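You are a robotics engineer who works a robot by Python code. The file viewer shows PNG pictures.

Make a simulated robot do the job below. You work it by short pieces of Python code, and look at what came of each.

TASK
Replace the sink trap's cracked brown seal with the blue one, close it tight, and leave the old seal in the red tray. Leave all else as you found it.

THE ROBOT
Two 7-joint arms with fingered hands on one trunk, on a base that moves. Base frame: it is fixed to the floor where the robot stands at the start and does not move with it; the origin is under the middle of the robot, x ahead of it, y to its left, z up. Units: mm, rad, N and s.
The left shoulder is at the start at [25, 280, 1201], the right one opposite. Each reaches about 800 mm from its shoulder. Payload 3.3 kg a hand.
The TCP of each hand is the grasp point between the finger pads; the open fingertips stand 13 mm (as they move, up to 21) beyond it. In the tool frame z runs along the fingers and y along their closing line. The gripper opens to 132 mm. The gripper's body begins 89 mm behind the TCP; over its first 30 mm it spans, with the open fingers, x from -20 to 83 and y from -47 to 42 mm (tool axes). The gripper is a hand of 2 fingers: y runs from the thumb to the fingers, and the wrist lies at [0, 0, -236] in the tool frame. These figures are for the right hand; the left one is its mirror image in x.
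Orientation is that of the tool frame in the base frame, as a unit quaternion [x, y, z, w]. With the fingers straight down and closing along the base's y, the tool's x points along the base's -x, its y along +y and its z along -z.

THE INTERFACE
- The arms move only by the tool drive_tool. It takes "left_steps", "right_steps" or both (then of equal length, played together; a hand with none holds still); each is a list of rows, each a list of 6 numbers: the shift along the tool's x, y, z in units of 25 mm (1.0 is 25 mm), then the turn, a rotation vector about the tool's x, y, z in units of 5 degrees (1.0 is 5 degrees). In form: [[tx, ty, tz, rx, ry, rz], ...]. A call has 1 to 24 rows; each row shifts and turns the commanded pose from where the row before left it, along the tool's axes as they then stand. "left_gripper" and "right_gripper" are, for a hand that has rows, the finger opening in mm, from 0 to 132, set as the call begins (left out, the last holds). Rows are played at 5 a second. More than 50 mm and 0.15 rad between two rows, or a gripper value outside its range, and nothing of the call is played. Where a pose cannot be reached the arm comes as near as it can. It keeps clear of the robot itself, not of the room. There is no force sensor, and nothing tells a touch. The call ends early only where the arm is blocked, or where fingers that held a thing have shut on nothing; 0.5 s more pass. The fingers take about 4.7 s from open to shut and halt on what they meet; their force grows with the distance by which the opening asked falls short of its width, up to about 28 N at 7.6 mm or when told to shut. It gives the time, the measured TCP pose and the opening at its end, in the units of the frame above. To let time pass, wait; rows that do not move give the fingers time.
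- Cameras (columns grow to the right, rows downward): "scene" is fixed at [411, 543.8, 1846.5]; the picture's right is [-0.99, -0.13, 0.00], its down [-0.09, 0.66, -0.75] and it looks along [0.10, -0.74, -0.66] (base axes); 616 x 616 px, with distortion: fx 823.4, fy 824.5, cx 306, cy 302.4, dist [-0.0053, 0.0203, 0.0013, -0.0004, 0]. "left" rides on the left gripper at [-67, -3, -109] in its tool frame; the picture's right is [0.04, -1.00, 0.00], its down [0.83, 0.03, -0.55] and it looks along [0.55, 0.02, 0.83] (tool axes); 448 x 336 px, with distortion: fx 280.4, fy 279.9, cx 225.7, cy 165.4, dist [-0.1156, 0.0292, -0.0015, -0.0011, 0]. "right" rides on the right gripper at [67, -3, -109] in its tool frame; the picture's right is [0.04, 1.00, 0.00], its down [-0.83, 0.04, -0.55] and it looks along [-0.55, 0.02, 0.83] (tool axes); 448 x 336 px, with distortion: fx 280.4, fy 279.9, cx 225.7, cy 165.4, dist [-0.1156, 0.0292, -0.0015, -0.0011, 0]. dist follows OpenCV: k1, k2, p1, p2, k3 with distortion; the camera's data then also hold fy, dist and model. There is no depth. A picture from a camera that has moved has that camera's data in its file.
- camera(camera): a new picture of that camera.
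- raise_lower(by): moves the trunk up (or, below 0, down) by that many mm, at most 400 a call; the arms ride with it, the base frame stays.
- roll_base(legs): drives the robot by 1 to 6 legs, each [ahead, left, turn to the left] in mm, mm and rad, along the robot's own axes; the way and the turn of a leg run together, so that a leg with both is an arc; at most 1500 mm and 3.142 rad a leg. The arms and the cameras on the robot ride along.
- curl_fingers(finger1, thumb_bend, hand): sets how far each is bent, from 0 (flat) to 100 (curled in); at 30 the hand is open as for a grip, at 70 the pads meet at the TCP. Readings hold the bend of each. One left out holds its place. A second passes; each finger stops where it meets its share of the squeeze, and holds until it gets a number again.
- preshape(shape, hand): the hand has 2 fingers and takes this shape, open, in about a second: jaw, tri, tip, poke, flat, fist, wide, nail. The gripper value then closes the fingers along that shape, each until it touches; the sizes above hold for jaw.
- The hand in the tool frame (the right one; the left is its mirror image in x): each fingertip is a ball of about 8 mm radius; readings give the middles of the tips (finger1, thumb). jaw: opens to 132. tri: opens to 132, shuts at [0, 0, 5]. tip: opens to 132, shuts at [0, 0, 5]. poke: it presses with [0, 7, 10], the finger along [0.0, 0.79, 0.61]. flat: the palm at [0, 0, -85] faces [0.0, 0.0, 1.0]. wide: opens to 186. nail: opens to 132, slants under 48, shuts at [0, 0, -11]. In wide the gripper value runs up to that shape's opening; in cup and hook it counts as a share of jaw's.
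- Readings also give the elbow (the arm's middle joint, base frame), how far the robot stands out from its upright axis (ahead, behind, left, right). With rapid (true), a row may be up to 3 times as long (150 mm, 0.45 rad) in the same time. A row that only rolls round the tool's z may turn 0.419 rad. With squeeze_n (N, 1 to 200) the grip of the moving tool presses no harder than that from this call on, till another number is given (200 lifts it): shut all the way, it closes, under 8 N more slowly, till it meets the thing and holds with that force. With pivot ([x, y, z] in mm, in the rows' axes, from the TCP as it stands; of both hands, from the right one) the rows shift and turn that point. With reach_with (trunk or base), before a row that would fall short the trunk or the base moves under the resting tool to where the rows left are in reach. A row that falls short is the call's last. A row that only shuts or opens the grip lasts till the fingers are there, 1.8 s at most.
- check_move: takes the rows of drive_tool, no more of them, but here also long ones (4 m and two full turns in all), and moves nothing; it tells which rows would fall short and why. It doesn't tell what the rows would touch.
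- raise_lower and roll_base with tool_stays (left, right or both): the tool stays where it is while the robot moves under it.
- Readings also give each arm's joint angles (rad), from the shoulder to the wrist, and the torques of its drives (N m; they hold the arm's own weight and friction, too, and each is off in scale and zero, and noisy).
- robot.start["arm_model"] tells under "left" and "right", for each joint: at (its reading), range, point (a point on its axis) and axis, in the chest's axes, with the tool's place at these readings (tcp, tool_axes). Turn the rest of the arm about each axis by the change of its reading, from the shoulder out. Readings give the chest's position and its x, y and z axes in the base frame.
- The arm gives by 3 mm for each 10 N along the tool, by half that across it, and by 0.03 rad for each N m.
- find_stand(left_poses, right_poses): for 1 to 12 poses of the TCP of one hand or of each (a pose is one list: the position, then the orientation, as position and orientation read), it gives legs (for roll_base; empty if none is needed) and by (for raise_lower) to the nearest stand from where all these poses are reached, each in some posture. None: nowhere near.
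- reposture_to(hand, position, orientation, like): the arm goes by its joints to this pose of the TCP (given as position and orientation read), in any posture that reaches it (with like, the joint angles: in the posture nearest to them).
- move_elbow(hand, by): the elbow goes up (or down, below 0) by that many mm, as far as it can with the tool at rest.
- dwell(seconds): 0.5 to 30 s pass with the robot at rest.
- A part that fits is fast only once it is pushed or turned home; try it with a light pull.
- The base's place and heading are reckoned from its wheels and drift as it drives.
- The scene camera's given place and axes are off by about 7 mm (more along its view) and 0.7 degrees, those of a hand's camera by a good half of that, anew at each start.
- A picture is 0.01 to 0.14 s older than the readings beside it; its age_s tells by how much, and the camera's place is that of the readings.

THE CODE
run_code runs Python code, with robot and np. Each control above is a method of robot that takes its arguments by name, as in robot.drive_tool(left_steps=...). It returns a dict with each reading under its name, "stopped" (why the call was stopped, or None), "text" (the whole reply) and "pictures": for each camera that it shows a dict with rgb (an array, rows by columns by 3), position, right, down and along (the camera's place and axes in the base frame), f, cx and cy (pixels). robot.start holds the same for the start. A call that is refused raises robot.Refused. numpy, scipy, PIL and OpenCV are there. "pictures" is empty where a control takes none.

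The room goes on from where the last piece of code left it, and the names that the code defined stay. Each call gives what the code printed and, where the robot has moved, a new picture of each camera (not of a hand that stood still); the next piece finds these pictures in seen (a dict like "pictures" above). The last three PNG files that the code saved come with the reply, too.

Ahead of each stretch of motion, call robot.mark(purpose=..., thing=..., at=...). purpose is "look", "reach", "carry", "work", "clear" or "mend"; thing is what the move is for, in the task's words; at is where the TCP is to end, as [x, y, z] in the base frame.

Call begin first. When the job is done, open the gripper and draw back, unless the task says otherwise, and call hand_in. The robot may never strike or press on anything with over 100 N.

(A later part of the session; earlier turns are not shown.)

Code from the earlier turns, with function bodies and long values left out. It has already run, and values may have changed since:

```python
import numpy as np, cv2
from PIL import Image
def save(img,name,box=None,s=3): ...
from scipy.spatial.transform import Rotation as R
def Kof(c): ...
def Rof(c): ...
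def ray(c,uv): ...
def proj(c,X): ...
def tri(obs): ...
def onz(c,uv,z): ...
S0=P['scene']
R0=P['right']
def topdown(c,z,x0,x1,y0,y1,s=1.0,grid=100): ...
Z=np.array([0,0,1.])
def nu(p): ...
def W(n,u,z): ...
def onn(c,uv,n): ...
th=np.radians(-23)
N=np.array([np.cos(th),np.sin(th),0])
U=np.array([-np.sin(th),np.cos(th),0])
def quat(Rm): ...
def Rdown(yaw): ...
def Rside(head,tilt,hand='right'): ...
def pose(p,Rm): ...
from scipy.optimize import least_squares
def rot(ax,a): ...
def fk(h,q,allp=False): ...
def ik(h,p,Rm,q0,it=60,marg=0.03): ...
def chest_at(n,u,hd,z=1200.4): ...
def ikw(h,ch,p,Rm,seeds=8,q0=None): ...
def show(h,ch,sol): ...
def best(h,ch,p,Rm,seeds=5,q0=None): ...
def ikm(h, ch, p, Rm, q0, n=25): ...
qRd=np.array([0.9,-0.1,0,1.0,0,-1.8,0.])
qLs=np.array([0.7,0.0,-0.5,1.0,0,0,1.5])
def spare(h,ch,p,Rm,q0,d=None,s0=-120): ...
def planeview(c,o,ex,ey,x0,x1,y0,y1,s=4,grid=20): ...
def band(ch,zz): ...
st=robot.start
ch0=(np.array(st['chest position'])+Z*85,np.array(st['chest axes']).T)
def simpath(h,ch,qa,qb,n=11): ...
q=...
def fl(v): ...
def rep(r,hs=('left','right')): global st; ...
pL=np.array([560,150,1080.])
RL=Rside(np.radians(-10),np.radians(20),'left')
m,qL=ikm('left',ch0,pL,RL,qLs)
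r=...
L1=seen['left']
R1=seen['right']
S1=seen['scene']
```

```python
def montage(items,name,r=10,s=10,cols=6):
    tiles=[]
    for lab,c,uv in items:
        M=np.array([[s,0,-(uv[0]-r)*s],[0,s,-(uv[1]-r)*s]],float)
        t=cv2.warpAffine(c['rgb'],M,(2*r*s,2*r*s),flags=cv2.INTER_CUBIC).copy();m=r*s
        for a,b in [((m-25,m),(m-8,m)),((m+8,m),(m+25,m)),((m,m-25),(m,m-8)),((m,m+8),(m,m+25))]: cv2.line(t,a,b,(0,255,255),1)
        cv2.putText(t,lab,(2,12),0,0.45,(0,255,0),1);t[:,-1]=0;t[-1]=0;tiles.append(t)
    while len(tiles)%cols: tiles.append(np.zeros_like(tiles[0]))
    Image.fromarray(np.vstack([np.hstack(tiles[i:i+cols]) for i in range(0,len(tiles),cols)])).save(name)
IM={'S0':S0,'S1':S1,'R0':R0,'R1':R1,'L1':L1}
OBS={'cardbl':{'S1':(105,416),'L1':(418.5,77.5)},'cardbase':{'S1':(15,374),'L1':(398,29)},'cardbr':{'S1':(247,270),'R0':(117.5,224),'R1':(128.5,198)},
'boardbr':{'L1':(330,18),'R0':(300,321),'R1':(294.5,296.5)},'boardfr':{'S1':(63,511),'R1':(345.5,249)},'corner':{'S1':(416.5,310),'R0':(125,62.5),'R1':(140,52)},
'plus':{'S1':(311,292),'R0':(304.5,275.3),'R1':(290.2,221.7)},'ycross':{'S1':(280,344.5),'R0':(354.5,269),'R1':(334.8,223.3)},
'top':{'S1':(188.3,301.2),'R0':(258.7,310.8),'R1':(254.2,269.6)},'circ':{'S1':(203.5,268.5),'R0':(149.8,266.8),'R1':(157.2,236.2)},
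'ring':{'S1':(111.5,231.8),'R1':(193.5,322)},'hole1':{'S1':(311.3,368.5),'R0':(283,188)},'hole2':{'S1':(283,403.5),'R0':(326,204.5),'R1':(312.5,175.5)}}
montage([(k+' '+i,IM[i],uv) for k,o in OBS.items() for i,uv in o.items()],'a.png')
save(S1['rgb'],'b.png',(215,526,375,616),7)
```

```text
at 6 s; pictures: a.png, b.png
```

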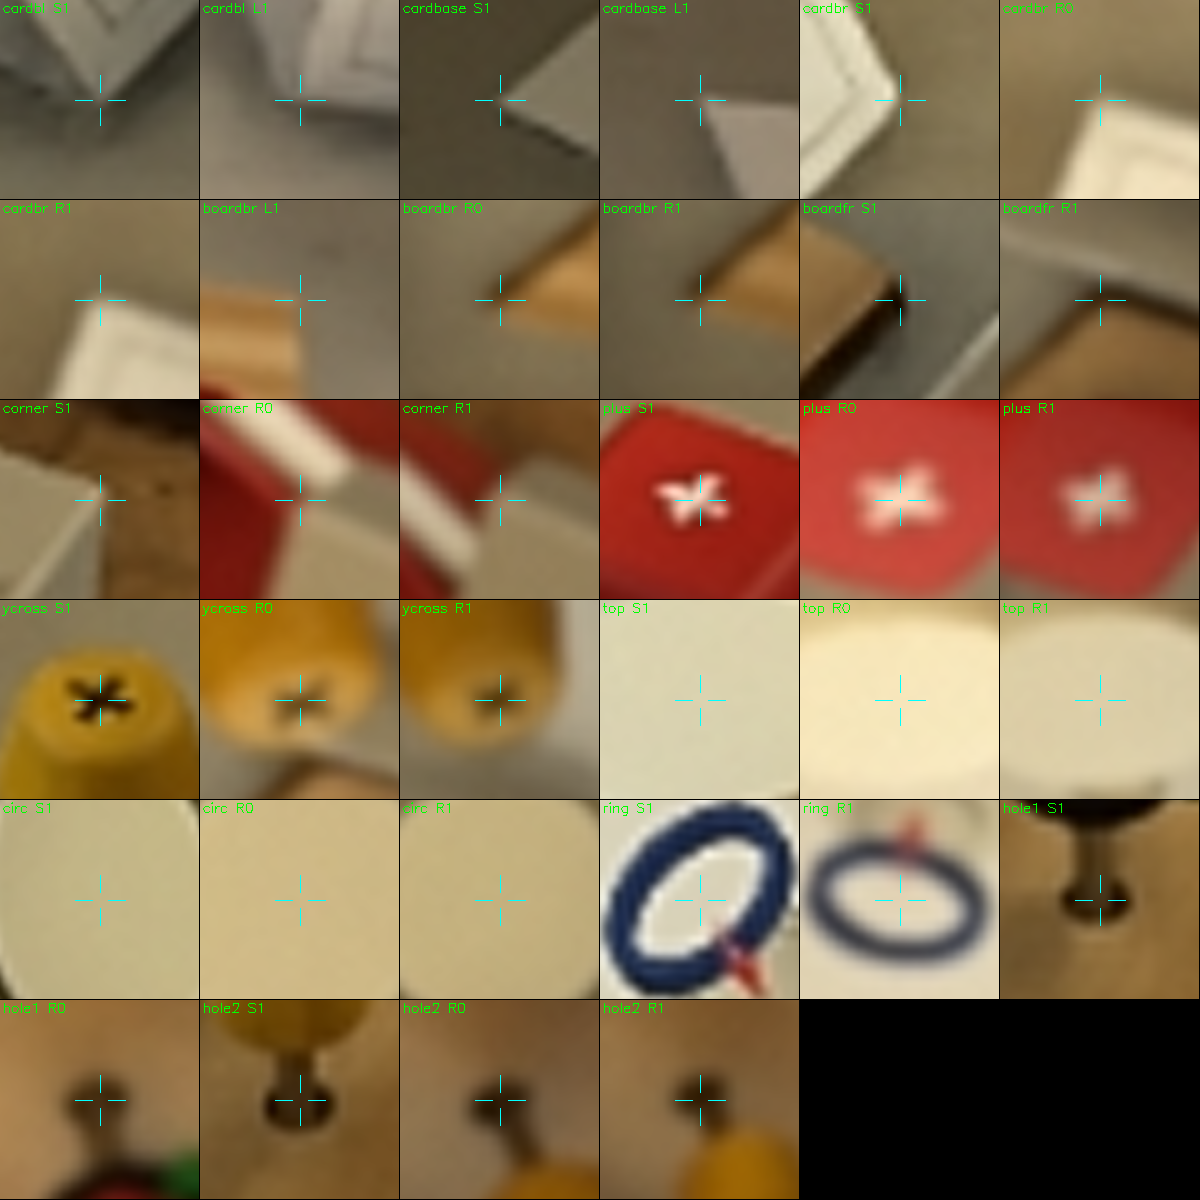

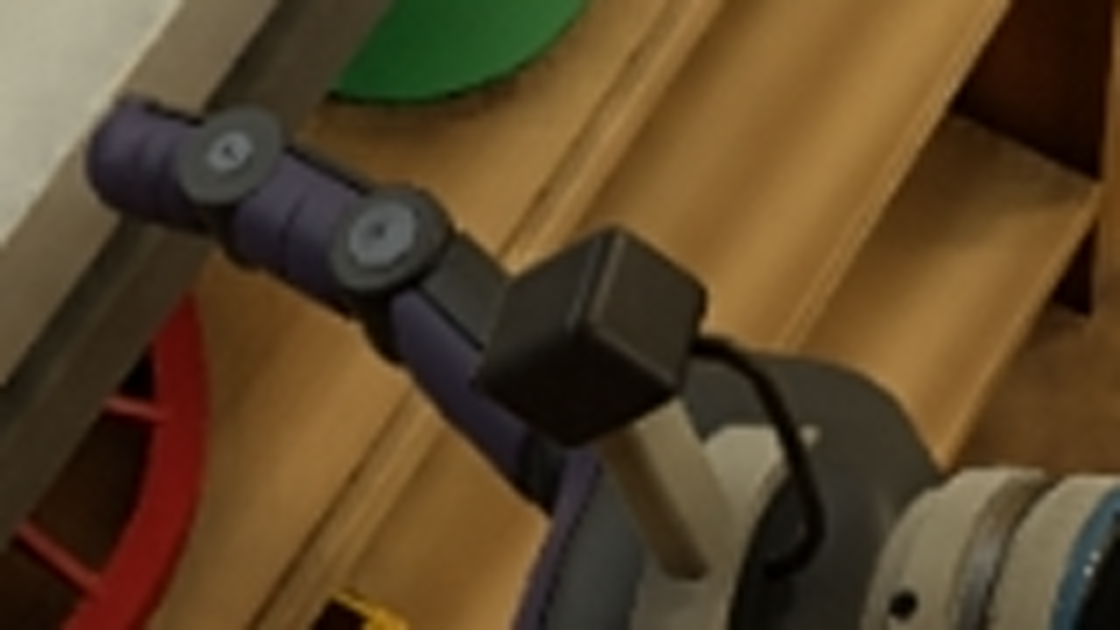

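```python
OBS['cardbl']['L1']=(418.2,78.3);OBS['cardbase']['L1']=(398.2,28.4);OBS['cardbr']['R0']=(117.3,223.2);OBS['cardbr']['R1']=(128,197.3);OBS['boardbr']['L1']=(329.8,17.4)
OBS['boardfr']={'S1':(62.5,508.3),'R1':(345.8,249.5)};OBS['corner']={'S1':(416.8,308.7),'R0':(125.5,62.5),'R1':(139.3,51.5)};OBS['plus']['S1']=(310.5,291.8);OBS['hole2']['R0']=(326,205.2);OBS['ring']['R1']=(193.2,322)
def tipw(r,h,i): return np.array(r[h+'_position'])+R.from_quat(r[h+'_orientation']).apply(r[h+'_fingertips'][i])
st1=st
KN=[('S1',tipw(st1,'left',1),(233.9,548.1)),('S0',tipw(robot.start,'left',0),(503,503)),('S0',tipw(robot.start,'right',0),(463,249.5))]
HK=[('L1',tipw(st1,'left',0),(77,152)),('L1',tipw(st1,'left',1),(384,142)),('R1',tipw(st1,'right',0),(386,158)),('R1',tipw(st1,'right',1),(58,146))]
for i,X,uv in KN+HK: print(i,proj(IM[i],X),uv)
montage([(i,IM[i],uv) for i,X,uv in KN+HK],'a.png',r=28,s=5,cols=4)
STAND={k:0 for k in IM}
def corr(c,d):
    Rc=R.from_matrix(Rof(c)).as_matrix();c2=dict(c);c2['position']=np.array(c['position'])+Rc@d[:3];Rn=Rc@R.from_rotvec(d[3:6]).as_matrix()
    c2['right'],c2['down'],c2['along']=Rn.T;return c2
def shiftcam(c,o,piv):
    Rz=rot(Z,o[2]);c2=dict(c);c2['position']=piv+Rz@(np.array(c['position'])-piv)+np.array([o[0],o[1],0])
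    for k in ('right','down','along'): c2[k]=Rz@np.array(c[k])
    return c2
ZC={'cardbl':2,'cardbase':1,'cardbr':2,'boardbr':6,'boardfr':6,'corner':0}
VERT=[('plus','hole1'),('ycross','hole2')]
def ba(cur=0,verbose=True):
    ks=list(OBS);ims=[i for i in IM if i[0]!='S' and any(i in o for o in OBS.values())];stands=sorted(set(STAND.values())-{cur})
    X0=np.array([tri([(IM[i],uv) for i,uv in OBS[k].items()])[0] for k in ks])
    def unpack(x):
        C={'S':x[0:6],'L':x[6:12],'R':x[12:18]};o=19
        pe={i:x[o+6*j:o+6*j+6] for j,i in enumerate(ims)};o+=6*len(ims)
        so={s:x[o+3*j:o+3*j+3] for j,s in enumerate(stands)};o+=3*len(stands)
        cams={}
        for i in IM:
            c=corr(IM[i],C[i[0]]+pe.get(i,0))
            if STAND[i]!=cur: c=shiftcam(c,so[STAND[i]],W(270,55,0))
            cams[i]=c
        return C,pe,so,cams,x[18],dict(zip(ks,x[o:].reshape(-1,3)))
    def f(x):
        C,pe,so,cams,zt,X=unpack(x);r=[]
        for i in IM:
            kk=[k for k in ks if i in OBS[k]]
            if kk: r+=list(((proj(cams[i],[X[k] for k in kk])-np.array([OBS[k][i] for k in kk]))/0.6).ravel())
        for i,Xk,uv in KN:
            c=corr(IM[i],C['S']) if i[0]=='S' else cams[i]
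            r+=list((proj(c,Xk)[0]-uv)/1.5)
        for i,Xk,uv in KN2: r+=list((proj(cams[i],Xk)[0]-uv)/2.0)
        for k,dz in ZC.items(): r.append((X[k][2]-zt-dz)/1.5)
        for a,b in VERT: r+=list((X[a]-X[b])[:2]/3)
        r+=list(C['S']/np.array([5,5,10,.009,.009,.009]))
        for h in 'LR': r+=list(C[h]/np.array([2.5,2.5,4,.005,.005,.005]))
        for v in pe.values(): r+=list(v/np.array([.7,.7,.7,.002,.002,.002]))
        for v in so.values(): r+=list(v/np.array([10,10,.02]))
        return np.array(r)
    x0=np.r_[np.zeros(18),855,np.zeros(6*len(ims)+3*len(stands)),X0.ravel()]
    s=least_squares(f,x0,x_scale='jac',loss='soft_l1');C,pe,so,cams,zt,X=unpack(s.x)
    if verbose:
        print('cost',s.cost,'table z',zt,so);[print(k,v[:3],np.degrees(v[3:])) for k,v in C.items()]
        for k in ks: print(k,nu(X[k]).round(1),{i:(proj(cams[i],X[k])[0]-uv).round(1).tolist() for i,uv in OBS[k].items()})
    return C,cams,zt,X
KN2=[]
C,cams,ZT,XP=ba()
print('seal',nu(onz(cams['L1'],(206.5,42),ZT+20)),nu(onz(cams['L1'],(189,43),ZT+20)),nu(onz(cams['L1'],(224,42),ZT+20)))
for uv in [(256,21),(325,27),(326,57),(248,49)]: print('red',nu(onz(cams['L1'],uv,ZT+42)))
print('foot',nu(onz(cams['L1'],(100,262),0)),nu(onz(cams['L1'],(330,312),0)),nu(onz(cams['R0'],(189,21),0)),'edge',nu(onz(cams['L1'],(100,180),ZT)),nu(onz(cams['L1'],(370,222),ZT)))
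```

```text
S1 [[231.504 542.866]] (233.9, 548.1)
S0 [[504.222 494.944]] (503, 503)
S0 [[466.057 240.04 ]] (463, 249.5)
L1 [[ 72.485 155.129]] (77, 152)
L1 [[380.134 143.905]] (384, 142)
R1 [[378.138 156.107]] (386, 158)
R1 [[ 72.09  146.815]] (58, 146)
cost 9.420910070350686 table z 860.9305726535559 {}
S [ -4.417  -3.25  -12.386] [0.466 0.283 0.183]
L [-0.369 -0.628  1.558] [-0.112 -0.034 -0.186]
R [0.153 0.82  7.294] [-0.205  0.121 -0.012]
cardbl [875.6  85.  862.2] {'S1': [0.2, 0.1], 'L1': [-0.0, -0.5]}
cardbase [1066.8   90.1  861.9] {'S1': [-0.0, 0.1], 'L1': [0.1, -0.0]}
cardbr [ 883.4 -333.8  863.2] {'S1': [0.1, 0.3], 'R0': [-0.1, -0.1], 'R1': [-0.1, 0.3]}
boardbr [1065.   250.6  867.5] {'L1': [-0.1, 0.7], 'R0': [-0.1, 0.5], 'R1': [-0.1, -0.0]}
boardfr [811.  250.3 867.1] {'S1': [-0.1, -0.0], 'R1': [0.0, -0.2]}
corner [ 556.8 -400.1  860.7] {'S1': [0.3, 0.1], 'R0': [-0.4, 0.2], 'R1': [0.4, 0.0]}
plus [ 615.4 -112.4 1087.7] {'S1': [0.1, -0.0], 'R0': [-0.0, -0.1], 'R1': [0.1, 0.1]}
ycross [ 613.3  -24.5 1056.7] {'S1': [0.1, 0.1], 'R0': [0.1, 0.1], 'R1': [-0.3, -0.1]}
top [ 801.   -59.7 1027.5] {'S1': [0.0, -0.0], 'R0': [-0.1, -0.1], 'R1': [0.1, 0.1]}
circ [ 913.5 -240.9  920.4] {'S1': [-0.1, -0.3], 'R0': [0.1, -0.3], 'R1': [0.1, 0.1]}
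ring [ 989.7 -109.5 1057.3] {'S1': [-0.0, -0.2], 'R1': [0.1, -0.2]}
hole1 [ 613.4 -112.3  931.3] {'S1': [-0.1, -0.1], 'R0': [-0.0, -0.1]}
hole2 [613.3 -27.5 931.7] {'S1': [-0.2, -0.0], 'R0': [0.1, -0.1], 'R1': [0.0, 0.0]}
seal [883.252 498.656 880.931] [874.384 532.656 880.931] [888.736 463.977 880.931]
red [942.489 408.68  902.931]
red [945.628 270.926 902.931]
red [836.958 270.385 902.931]
red [835.13  407.194 902.931]
foot [599.106 984.468   0.   ] [605.643  14.088   0.   ] [ 587.904 -391.229    0.   ] edge [547.165 566.042 860.931] [555.838 204.567 860.931]
at 6 s; pictures: a.png
```

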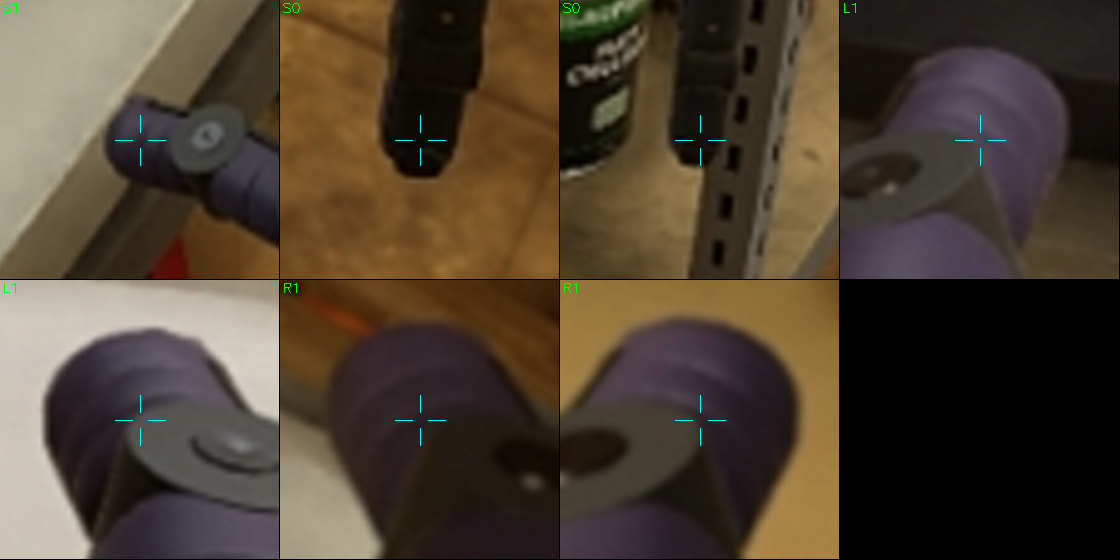

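```python
T=W(801,-60,0)
chn=(np.array(st['chest position']),np.array(st['chest axes']).T)
pR=np.array([600,-270,1160.])
def Rtop(head,tilt): # right hand, camera on the robot's side
    return Rside(head,tilt,'right')
RR=Rtop(0,np.radians(68))
q,e=ik('right',chn[1].T@(pR-chn[0]),chn[1].T@RR,qRd);print(q,e);m,q2=ikm('right',chn,pR,RR,qRd);print(m,q2)
simpath('right',chn,st['right_joint angles'],q,6)
robot.mark(purpose='reach',thing='sink trap',at=fl(pR))
try:
    r=robot.reposture_to(hand='right',position=fl(pR),orientation=fl(quat(RR)),like=fl(q));rep(r)
except robot.Refused as e: print('refused',e)
```

```text
[ 1.21  -0.013 -0.01   1.162 -0.    -1.977  1.588] 2.4323432217443983
-2.4323432217443983 [ 1.21  -0.013 -0.01   1.162 -0.    -1.977  1.588]
0.0 [ 313. -439. 1259.] z [-0.  0. -1.] elbow [  96. -430. 1525.] wrist [ 313. -439. 1495.]
0.2 [ 423. -573. 1279.] z [ 0.65 -0.02 -0.76] elbow [  38. -534. 1427.] wrist [ 270. -567. 1459.]
0.4 [ 496. -690. 1289.] z [ 0.9  -0.26 -0.33] elbow [  51. -570. 1290.] wrist [ 283. -627. 1368.]
0.6 [ 552. -719. 1220.] z [ 0.79 -0.53 -0.3 ] elbow [ 136. -528. 1183.] wrist [ 364. -594. 1291.]
0.8 [ 619. -567. 1137.] z [ 0.63 -0.42 -0.65] elbow [ 243. -420. 1155.] wrist [ 469. -466. 1290.]
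1.0 [ 602. -270. 1159.] z [ 0.38  0.   -0.93] elbow [ 305. -274. 1207.] wrist [ 513. -270. 1378.]
t 11.0 stopped None base [-1.7, -0.3, 0.003] chest [7.3, -0.3, 1284.4]
left nu [ 458.   357.9 1077.3] z [ 0.913  0.212 -0.348] x [-0.338 -0.081 -0.938] w 131.8 q [0.991, 0.656, -1.349, 1.995, 0.159, -1.143, 2.749] tq [11.21, 1.72, 6.04, 2.57, 1.11, 0.38, 0.01] elb [  43.  492. 1151.]
right nu [ 656.8  -13.8 1160.2] z [ 0.344  0.15  -0.927] x [0.854 0.36  0.375] w 132.3 q [1.197, -0.016, -0.007, 1.208, -0.007, -2.011, 1.597] tq [14.65, -0.35, 0.56, 4.4, 0.05, 0.37, -0.03] elb [ 385. -135. 1205.]
at 11 s; pictures: scene, right
```

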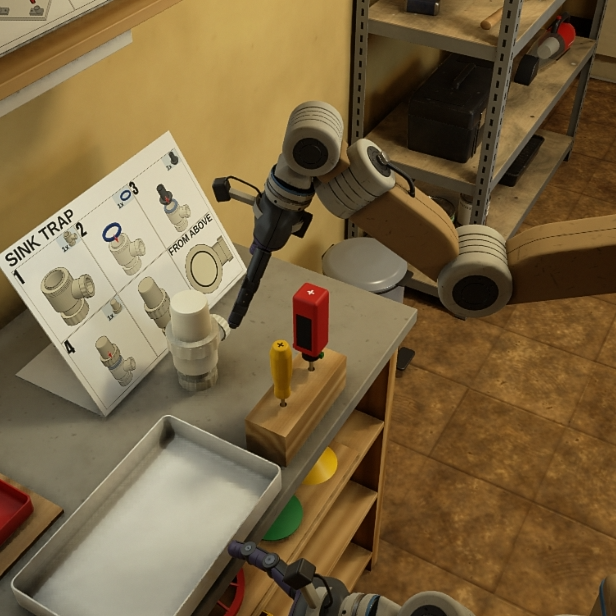

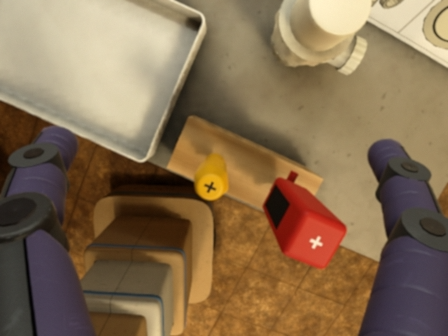

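```python
R2=seen['right'];S2=seen['scene'];st2=st
IM['R2']=R2;STAND['R2']=0
OBS['plus']['R2']=(316,242.5);OBS['ycross']['R2']=(210,187);OBS['corner']['R2']=(1e9,1e9);del OBS['corner']['R2']
OBS['blockbl']={'S1':(246,421),'R2':(191,116.5)}
for i,X,uv in HK: KN.append((i,X,uv))
KN=[k for k in KN if k[0][0]=='S']+[('L1',tipw(st1,'left',0),(76.5,151)),('L1',tipw(st1,'left',1),(383,141.5)),('R1',tipw(st1,'right',0),(386,156.5)),('R1',tipw(st1,'right',1),(58.5,145))]
from scipy.interpolate import CubicSpline,PchipInterpolator
from scipy.spatial.transform import Slerp
def cur(h): return np.array(st[h+'_position'],float),R.from_quat(st[h+'_orientation']).as_matrix()
def torows(ps,Rs):
    rows=[]
    for i in range(1,len(ps)):
        rows.append(fl(np.r_[Rs[i-1].T@(ps[i]-ps[i-1])/25,R.from_matrix(Rs[i-1].T@Rs[i]).as_rotvec()/np.radians(5)]))
    return rows
def path(h,wps,n=None,v=30,w=0.11,start=None,ease=True):
    p0,R0_=start if start is not None else cur(h)
    Ps=[p0]+[np.array(p,float) for p,_ in wps];Rs=[R0_]
    for _,Rm in wps: Rs.append(Rs[-1] if Rm is None else Rm)
    d=[max(np.linalg.norm(Ps[i+1]-Ps[i])/v,R.from_matrix(Rs[i].T@Rs[i+1]).magnitude()/w,1e-3) for i in range(len(wps))]
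    s=np.r_[0,np.cumsum(d)]
    if n is None: n=max(2,int(np.ceil(s[-1]+(1.5 if ease else 0))))
    wt=np.ones(n)
    if ease and n>=3: wt[0]=0.5;wt[-1]=0.35;wt[-2]=min(wt[-2],0.75)
    t=np.minimum(np.r_[0,np.cumsum(wt)]/wt.sum()*s[-1],s[-1])
    ps=PchipInterpolator(s,np.array([nu(p) for p in Ps]))(t);ps=np.array([W(*p) for p in ps]);Rr=Slerp(s,R.from_matrix(np.array(Rs)))(t).as_matrix()
    path.last=(ps,Rr)
    return torows(ps,Rr)
for x in (520,535,545,555,565):
    rows=path('right',[([x,-110,1090],Rdown(0)),([x,-110,970],Rdown(0))]);print(x,len(rows),robot.check_move(right_steps=rows)['text'])
montage([(k+' '+i,IM[i],uv) for k,o in OBS.items() for i,uv in o.items() if i=='R2' or k=='blockbl'],'a.png')
save(R2['rgb'],'b.png',(260,0,400,90),7)
print(st['stands out'])
```

```text
520 12 right hand would fall short: row 1, 2, 3, 4, 5 (row 1: joint 6 at its end (1 is at the shoulder); short by 10.0 mm and 0.017 rad; another posture of the arm reaches the last pose; with reach_with the robot looks for a place from which the rows are in reach)
right fingertips at the last pose, as now bent (base frame): [[521.0, -186.0, 964.0], [520.0, -38.0, 964.0]]
535 12 right hand would fall short: row 1, 2, 3, 4 (row 1: joint 6 at its end (1 is at the shoulder); short by 7.0 mm and 0.017 rad; another posture of the arm reaches the last pose; with reach_with the robot looks for a place from which the rows are in reach)
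right fingertips at the last pose, as now bent (base frame): [[536.0, -186.0, 965.0], [536.0, -38.0, 964.0]]
545 12 right hand would fall short: row 1, 2, 3, 4 (row 1: joint 6 at its end (1 is at the shoulder); short by 5.0 mm and 0.0 rad; another posture of the arm reaches the last pose; with reach_with the robot looks for a place from which the rows are in reach)
right fingertips at the last pose, as now bent (base frame): [[546.0, -186.0, 964.0], [545.0, -38.0, 964.0]]
555 12 right hand would fall short: row 2, 3 (row 2: joint 6 at its end (1 is at the shoulder); short by 40.0 mm and 0.052 rad; another posture of the arm reaches the last pose; with reach_with the robot looks for a place from which the rows are in reach)
right fingertips at the last pose, as now bent (base frame): [[556.0, -186.0, 965.0], [556.0, -38.0, 964.0]]
565 12 right hand would fall short: row 2, 11 (row 2: joint 6 at its end (1 is at the shoulder); short by 29.0 mm and 0.052 rad; the last pose is in reach with the trunk moved by -100.0 mm; with reach_with the robot looks for a place from which the rows are in reach)
right fingertips at the last pose, as now bent (base frame): [[566.0, -186.0, 964.0], [565.0, -38.0, 964.0]]
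[635.0, 280.0, 501.0, 353.0]
at 11 s; pictures: scene, a.png, b.png
```

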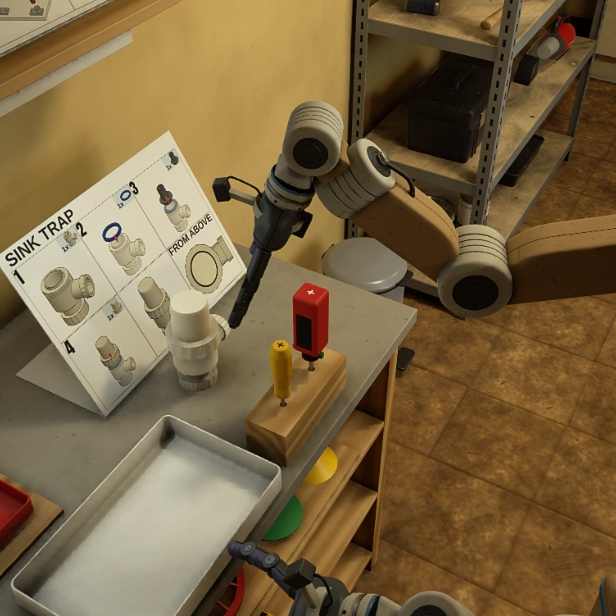

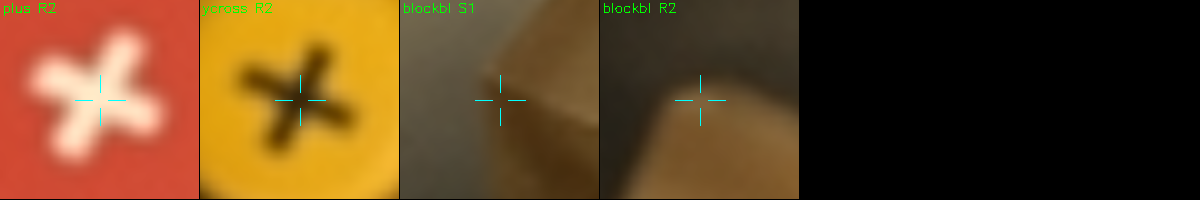

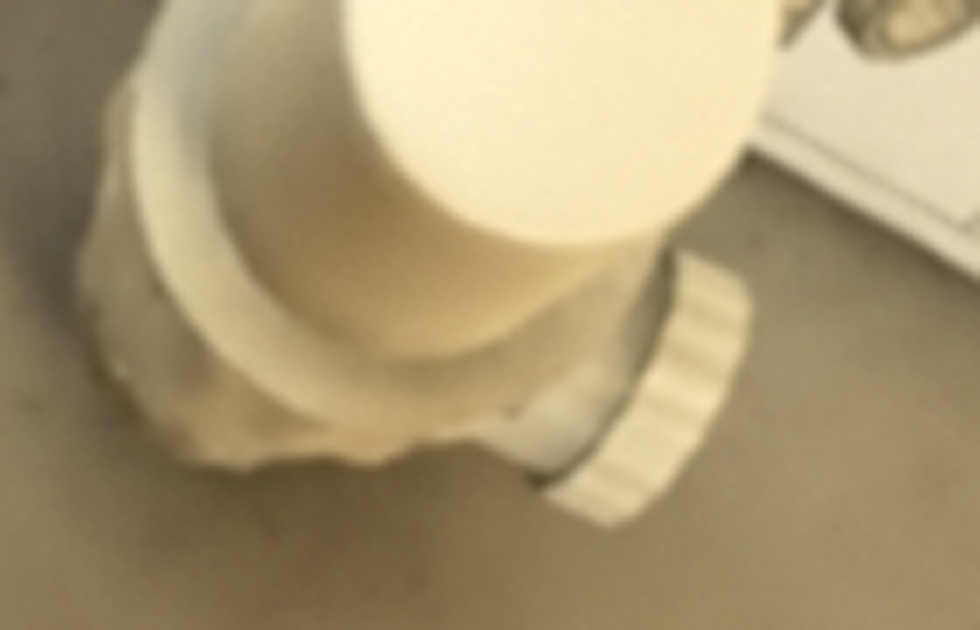

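```python
OBS['plus']['R2']=(315.6,242.1);OBS['ycross']['R2']=(209.7,186.8);OBS['blockbl']={'S1':(244.6,418.6),'R2':(189.8,114.6)}
C,cams,ZT,XP=ba(verbose=False);print(ZT,nu(XP['top']),nu(XP['plus']),C)
tp=nu(XP['top']);goal=W(tp[0]-540,tp[1]+110,0);b=st['robot x, y, heading'];dth=th-b[2]
V=np.array([[np.sin(dth),-(1-np.cos(dth))],[1-np.cos(dth),np.sin(dth)]])/dth
leg=np.linalg.solve(V,(rot(Z,-b[2])@(goal-np.array([b[0],b[1],0])))[:2]);print(leg,dth)
robot.mark(purpose='reach',thing='sink trap',at=fl(goal+600*N-270*U+1160*Z))
r=robot.roll_base(legs=[fl([leg[0],leg[1],dth])]);rep(r)
```

```text
861.1997553487441 [ 800.941  -59.053 1027.259] [ 615.279 -112.242 1086.901] {'S': array([ -2.876,  -3.313, -12.382,   0.008,   0.003,   0.004]), 'L': array([-1.295,  1.281, -0.437, -0.001, -0.002, -0.005]), 'R': array([ 0.232, -0.793,  9.08 , -0.008,  0.003, -0.001])}
[269.295  -1.88 ] -0.4044257279586958
t 13.8 stopped None base [263.3, -57.1, -0.407] chest [269.5, -56.8, 1284.3]
left nu [ 824.6  200.4 1079.7] z [ 0.925 -0.164 -0.344] x [-0.339  0.06  -0.939] w 131.8 q [0.991, 0.658, -1.351, 1.998, 0.162, -1.145, 2.747] tq [10.69, 1.29, 6.33, 2.33, 1.07, 0.44, 0.05] elb [ 496.  486. 1154.]
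right nu [ 863.2 -219.1 1159.6] z [ 0.374  0.001 -0.927] x [ 0.927 -0.005  0.374] w 132.3 q [1.197, -0.016, -0.007, 1.211, -0.007, -2.012, 1.597] tq [15.54, 0.25, 0.6, 3.95, -0.02, 0.54, 0.0] elb [ 567. -225. 1202.]
at 14 s; pictures: scene, right, left
```

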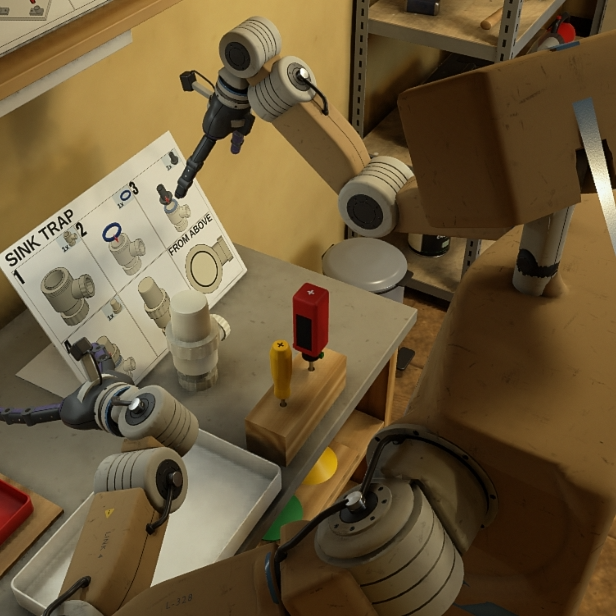

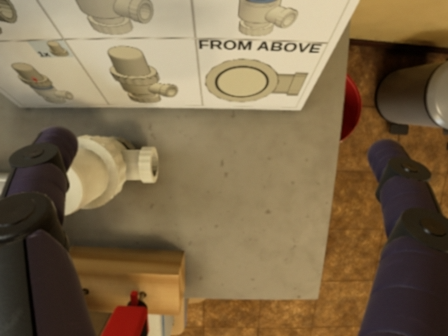

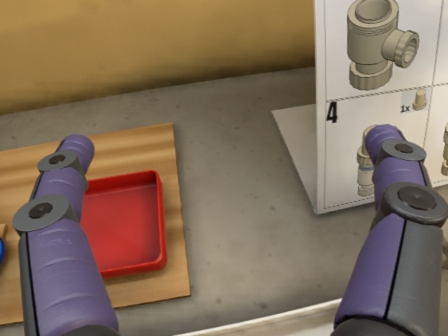

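```python
R3=seen['right'];L2=seen['left'];S3=seen['scene'];st3=st
IM['R3']=R3;IM['L2']=L2;STAND['R3']=1;STAND['L2']=1
for k,uv in dict(cardbr=(300.5,110),corner=(318,298.5),circ=(241,81.5),hole1=(143,295),hole2=(86,291)).items(): OBS[k]['R3']=uv
for k,uv in dict(boardbr=(172.5,123),boardfr=(190,294),cardbase=(271.5,111),cardbl=(317.5,213)).items(): OBS[k]['L2']=uv
montage([(k+' '+i,IM[i],uv) for k,o in OBS.items() for i,uv in o.items() if i in('R3','L2')],'a.png')
C,cams,ZT,XP=ba(cur=1)
save(L2['rgb'],'b.png',(310,0,448,130),7)
save(R3['rgb'],'c.png',(0,0,320,230),4)
```

```text
cost 14.561516540153374 table z 860.9528536846425 {0: array([ 0.322,  0.33 , -0.002])}
S [ -3.341  -3.558 -14.065] [0.426 0.204 0.218]
L [-1.286  1.971 -0.933] [-0.103 -0.085 -0.515]
R [ 0.18  -0.637  9.071] [-0.422  0.166 -0.049]
cardbl [877.4  84.8 861.7] {'S1': [0.1, -0.2], 'L1': [-0.2, -0.7], 'L2': [0.1, 0.2]}
cardbase [1067.3   90.4  862. ] {'S1': [0.1, 0.2], 'L1': [0.2, 0.2], 'L2': [-0.1, -0.3]}
cardbr [ 882.4 -333.4  863.6] {'S1': [0.4, 0.2], 'R0': [-0.1, -0.2], 'R1': [-0.0, 0.2], 'R3': [-0.1, -0.3]}
boardbr [1067.8  251.4  867.5] {'L1': [0.1, 0.3], 'R0': [-0.2, 0.4], 'R1': [-0.2, -0.0], 'L2': [-0.2, 0.2]}
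boardfr [811.9 251.5 867.3] {'S1': [-0.3, 0.1], 'R1': [0.3, -0.1], 'L2': [0.3, -0.0]}
corner [ 556.7 -399.3  860.3] {'S1': [0.0, -0.1], 'R0': [-0.5, 0.2], 'R1': [0.4, -0.1], 'R3': [-0.1, 0.1]}
plus [ 615.3 -112.5 1086.9] {'S1': [0.3, 0.1], 'R0': [-0.1, -0.0], 'R1': [0.1, 0.2], 'R2': [0.0, -0.0]}
ycross [ 613.2  -24.6 1056.2] {'S1': [0.6, 0.0], 'R0': [0.2, 0.2], 'R1': [-0.2, -0.1], 'R2': [0.1, -0.2]}
top [ 801.4  -59.6 1027.1] {'S1': [0.0, 0.1], 'R0': [-0.1, -0.0], 'R1': [0.1, 0.1]}
circ [ 913.9 -240.7  920.2] {'S1': [-0.2, -0.2], 'R0': [0.2, -0.3], 'R1': [0.1, 0.1], 'R3': [0.1, 0.1]}
ring [ 990.1 -109.6 1057.4] {'S1': [-0.0, -0.1], 'R1': [0.1, -0.1]}
hole1 [ 613.5 -112.   930.8] {'S1': [-0.0, -0.2], 'R0': [0.1, -0.1], 'R3': [-0.0, -0.1]}
hole2 [614.  -27.1 930.7] {'S1': [-0.3, 0.0], 'R0': [0.0, -0.2], 'R1': [0.0, 0.0], 'R3': [0.0, 0.2]}
blockbl [649.4  24.3 927.4] {'S1': [-0.5, 0.0], 'R2': [0.1, 0.3]}
at 14 s; pictures: a.png, b.png, c.png
```

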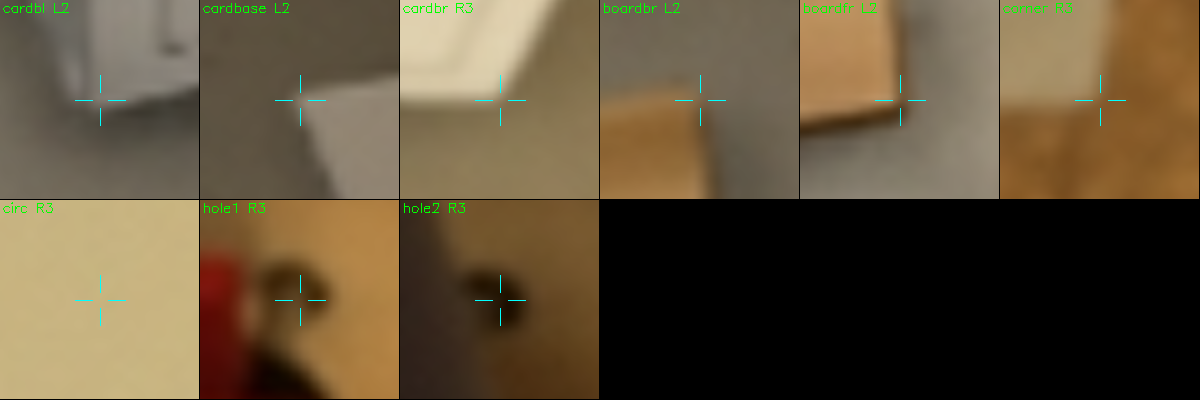

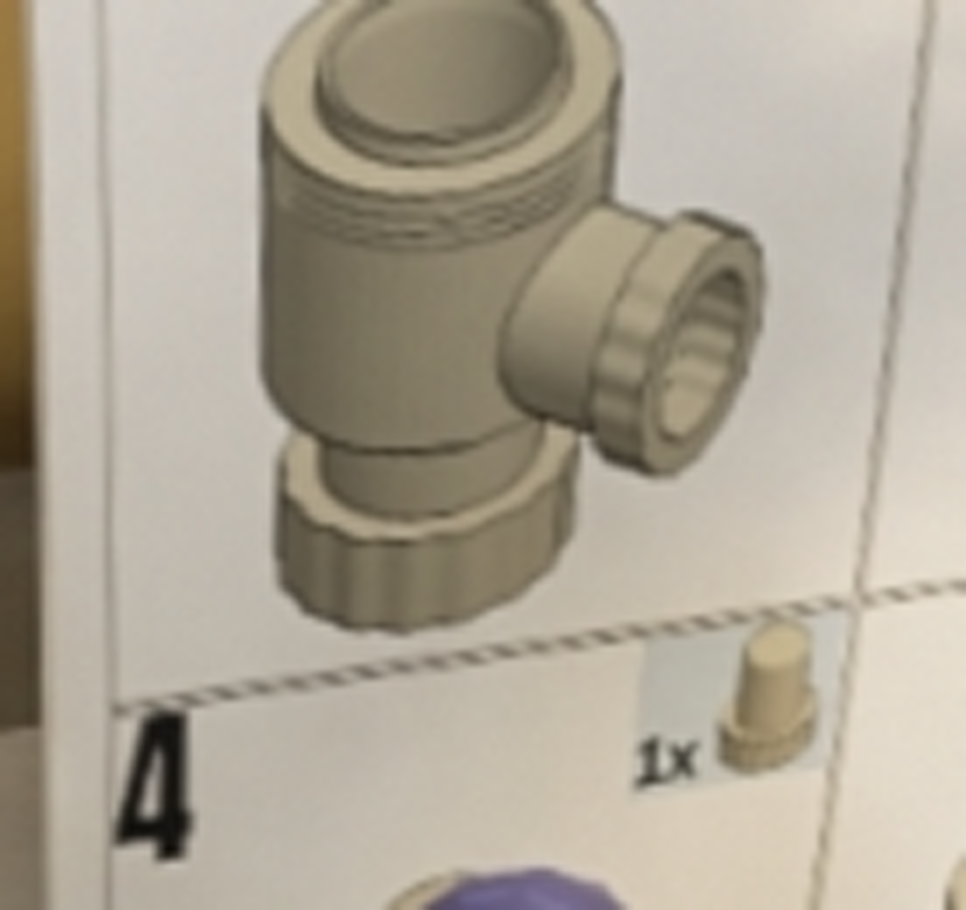

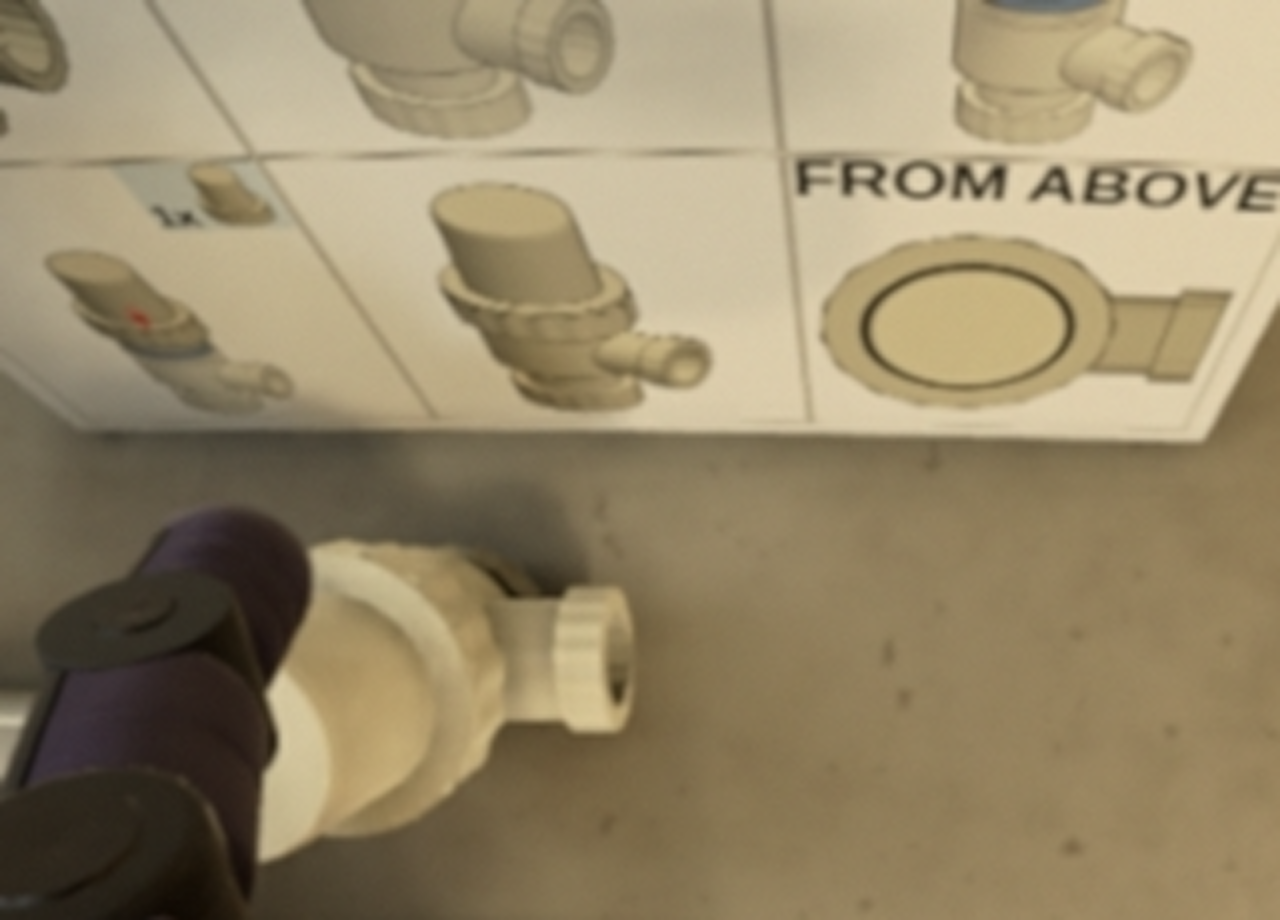

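```python
SO={0:np.array([0.32,0.33,-0.002])}
def cc(c,k):
    c2=corr(c,C[k])
    if k=='S':
        for a in ('position','right','down','along'): c2[a]=cams['S1'][a]
    return c2
def circ(cn,r,ax=Z,n=72):
    ax=ax/np.linalg.norm(ax);e1=np.cross(ax,[0.3,0.9,0.1]);e1/=np.linalg.norm(e1);e2=np.cross(ax,e1);t=np.linspace(0,2*np.pi,n,endpoint=False)
    return np.array(cn)+r*(np.cos(t)[:,None]*e1+np.sin(t)[:,None]*e2)
COL=[(255,0,0),(0,255,0),(0,120,255),(255,0,255),(0,255,255),(255,255,0),(255,128,0),(255,255,255)]
def overlay(c,sets,box=None,s=6,gain=1.0):
    if box is None: box=(0,0,c['rgb'].shape[1],c['rgb'].shape[0])
    x0,y0,x1,y1=box;M=np.array([[s,0,-x0*s],[0,s,-y0*s]],float)
    im=cv2.warpAffine(c['rgb'],M,(int((x1-x0)*s),int((y1-y0)*s)),flags=cv2.INTER_CUBIC)
    im=np.clip(255*(im/255.)**(1/gain),0,255).astype(np.uint8).copy()
    for j,Pts in enumerate(sets):
        Pts=np.atleast_2d(Pts);Y=(Pts-c['position'])@Rof(c)
        for uv,y in zip(proj(c,Pts),Y):
            if y[2]>1 and np.hypot(y[0],y[1])<1.4*y[2]: cv2.circle(im,(int(round((uv[0]-x0)*s)),int(round((uv[1]-y0)*s))),1,COL[j%8],-1)
    return im
def hs(*ims):
    H=max(i.shape[0] for i in ims);return np.hstack([np.pad(i,((0,H-i.shape[0]),(0,0),(0,0))) for i in ims])
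def sv(im,n): Image.fromarray(im).save(n)
T=W(801.4,-59.6,0)
prof=[(1027,27.5),(969,29.5),(969,41),(945,42),(898,35.5),(880,32.5),(861,32.5)]
def trapm(T): return [circ(T+Z*z,r) for z,r in prof]+[circ(T+Z*920-U*69,21,U)]
sv(hs(overlay(cams['S1'],trapm(T),(155,280,240,400),8),overlay(cams['R0'],trapm(T),(205,215,295,330),8)),'a.png')
sv(hs(overlay(cams['R2'],trapm(T),(260,0,380,90),6),overlay(cams['R3'],trapm(T),(55,125,170,225),6)),'b.png')
```

```text
at 14 s; pictures: a.png, b.png
```

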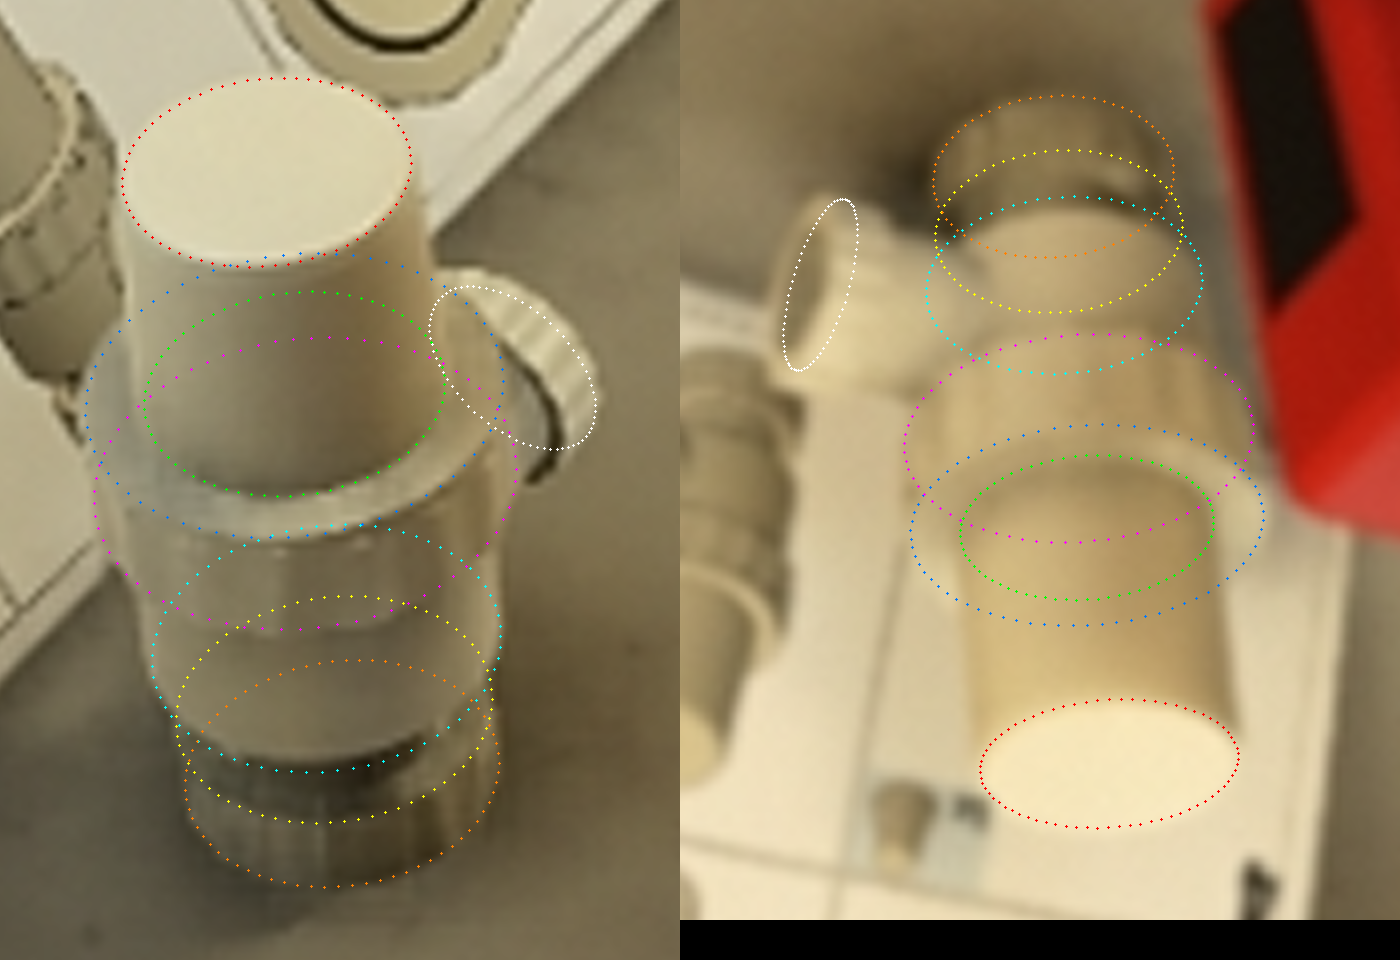

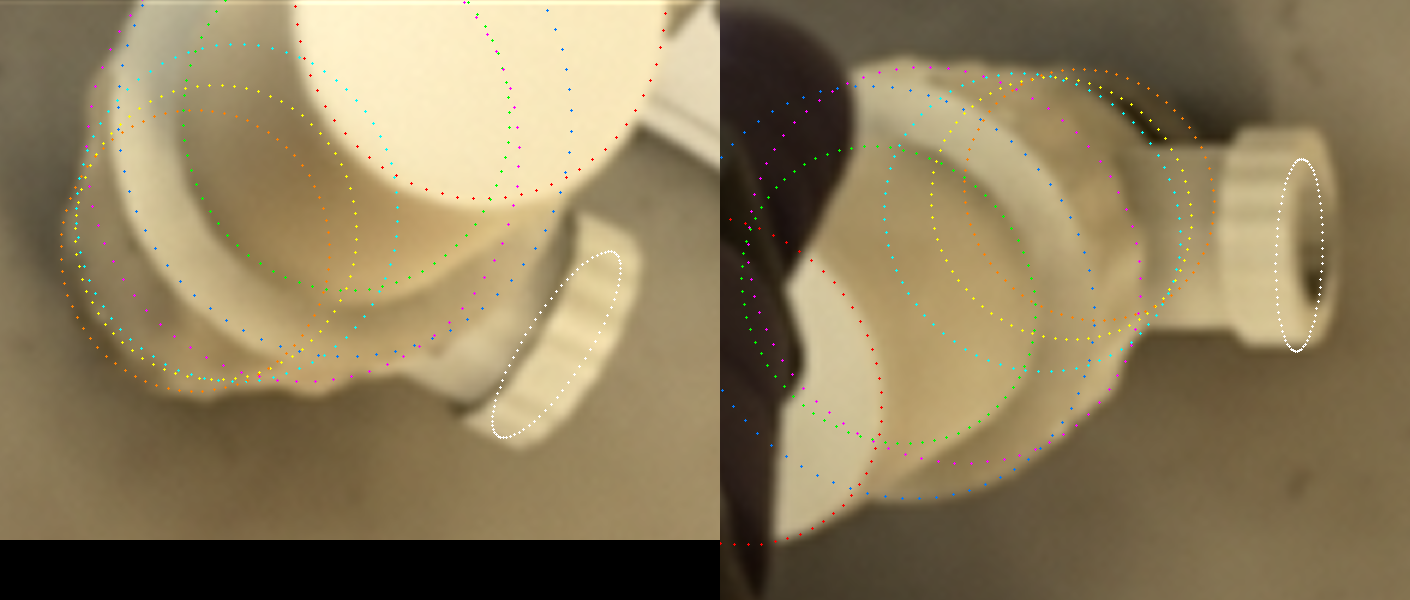

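```python
prof=[(1027,28),(970,30.5),(970,42.5),(945,43.5),(902,36.5),(880,33),(861,33)]
def trapm(T): return [circ(T+Z*z,r) for z,r in prof]+[circ(T+Z*921-U*71+N*2.5,23.5,U)]
def LS(hd,t): return Rside(th+np.radians(hd),np.radians(t),'left')
def RS(hd,t): return Rside(th+np.radians(hd),np.radians(t),'right')
def RD(az): return Rdown(th+np.radians(az))
def chest(): return np.array(st['chest position']),np.array(st['chest axes']).T
def simq(h,ps,Rs,every=1):
    c,Rc=chest();q=np.array(st[h+'_joint angles']);p0,R0_=fk(h,q);off=cur(h)[0]-(c+Rc@p0)
    for i,(p,Rm) in enumerate(zip(ps,Rs)):
        q,e=ik(h,Rc.T@(p-off-c),Rc.T@Rm,q,marg=0.0)
        if i%every==0 or i==len(ps)-1: print(i,nu(p).round(),q.round(2),round(e,1),'elb',nu(c+Rc@fk(h,q,True)[2][3]).round())
RH=LS(-62,15);pH=T+Z*921+RH[:,2]*4
R1_=RS(-5,74);w1=W(800,-175,1350)
rr=path('right',[(w1+236*R1_[:,2],R1_),(T+Z*1065,RD(-20))],n=11);simq('right',*path.last)
rl=path('left',[(W(765,120,1015),LS(-38,18)),(pH-RH[:,2]*105,RH)],n=11);simq('left',*path.last,2)
print(robot.check_move(left_steps=rl,right_steps=rr)['text'])
print(robot.check_move(left_steps=rl+[[0,0,1.05,0,0,0]]*4)['text'])
```

```text
0 [ 863. -219. 1160.] [ 1.2  -0.02 -0.01  1.2  -0.   -2.01  1.59] 1.2 elb [ 567. -221. 1204.]
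1 [ 864. -212. 1152.] [ 1.2  -0.02 -0.03  1.18  0.01 -2.    1.62] 0.2 elb [ 567. -218. 1204.]
2 [ 865. -197. 1136.] [ 1.21 -0.05 -0.07  1.11  0.03 -1.98  1.67] 0.0 elb [ 567. -211. 1205.]
3 [ 865. -181. 1123.] [ 1.22 -0.07 -0.1   1.03  0.05 -1.96  1.72] 0.0 elb [ 568. -203. 1210.]
4 [ 863. -165. 1113.] [ 1.24 -0.1  -0.12  0.95  0.08 -1.94  1.77] 0.0 elb [ 568. -194. 1216.]
5 [ 859. -149. 1102.] [ 1.25 -0.13 -0.14  0.88  0.1  -1.93  1.81] 0.0 elb [ 568. -184. 1219.]
6 [ 852. -132. 1093.] [ 1.26 -0.16 -0.16  0.83  0.13 -1.93  1.86] 0.0 elb [ 567. -175. 1222.]
7 [ 843. -115. 1084.] [ 1.26 -0.19 -0.17  0.8   0.16 -1.94  1.9 ] 0.0 elb [ 566. -165. 1222.]
8 [ 831.  -97. 1076.] [ 1.25 -0.22 -0.18  0.78  0.18 -1.96  1.95] 0.0 elb [ 563. -156. 1221.]
9 [ 818.  -80. 1070.] [ 1.24 -0.26 -0.2   0.77  0.21 -1.99  1.99] 0.0 elb [ 560. -146. 1219.]
10 [ 807.  -66. 1066.] [ 1.25 -0.28 -0.27  0.74  0.38 -2.01  1.91] 0.3 elb [ 558. -137. 1221.]
11 [ 801.  -60. 1065.] [ 1.29 -0.31 -0.35  0.64  0.64 -2.01  1.72] 0.3 elb [ 557. -128. 1233.]
0 [ 825.  200. 1080.] [ 0.99  0.66 -1.35  2.    0.16 -1.15  2.74] 0.0 elb [ 498.  491. 1152.]
2 [ 801.  180. 1062.] [ 0.97  0.71 -1.44  2.04  0.24 -1.    2.69] 0.0 elb [ 487.  503. 1150.]
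4 [ 776.  148. 1037.] [ 0.94  0.73 -1.5   2.02  0.25 -0.78  2.63] 0.0 elb [ 478.  508. 1144.]
6 [ 764.  113. 1010.] [ 0.93  0.7  -1.54  1.91  0.2  -0.53  2.62] 0.0 elb [ 480.  501. 1138.]
8 [758.  74. 981.] [ 0.93  0.61 -1.58  1.71  0.16 -0.25  2.61] 0.0 elb [ 491.  479. 1130.]
10 [756.  35. 953.] [ 0.94  0.48 -1.62  1.47  0.12  0.01  2.6 ] 0.0 elb [ 504.  445. 1120.]
11 [756.  27. 947.] [ 0.94  0.45 -1.62  1.41  0.11  0.06  2.6 ] 0.0 elb [ 507.  436. 1118.]
every row is in reach
left fingertips at the last pose, as now bent (base frame): [[779.0, -269.0, 946.0], [631.0, -282.0, 946.0]]
right fingertips at the last pose, as now bent (base frame): [[663.0, -422.0, 1060.0], [764.0, -314.0, 1060.0]]
every row is in reach
left fingertips at the last pose, as now bent (base frame): [[788.0, -370.0, 919.0], [639.0, -383.0, 919.0]]
at 14 s; pictures: scene
```

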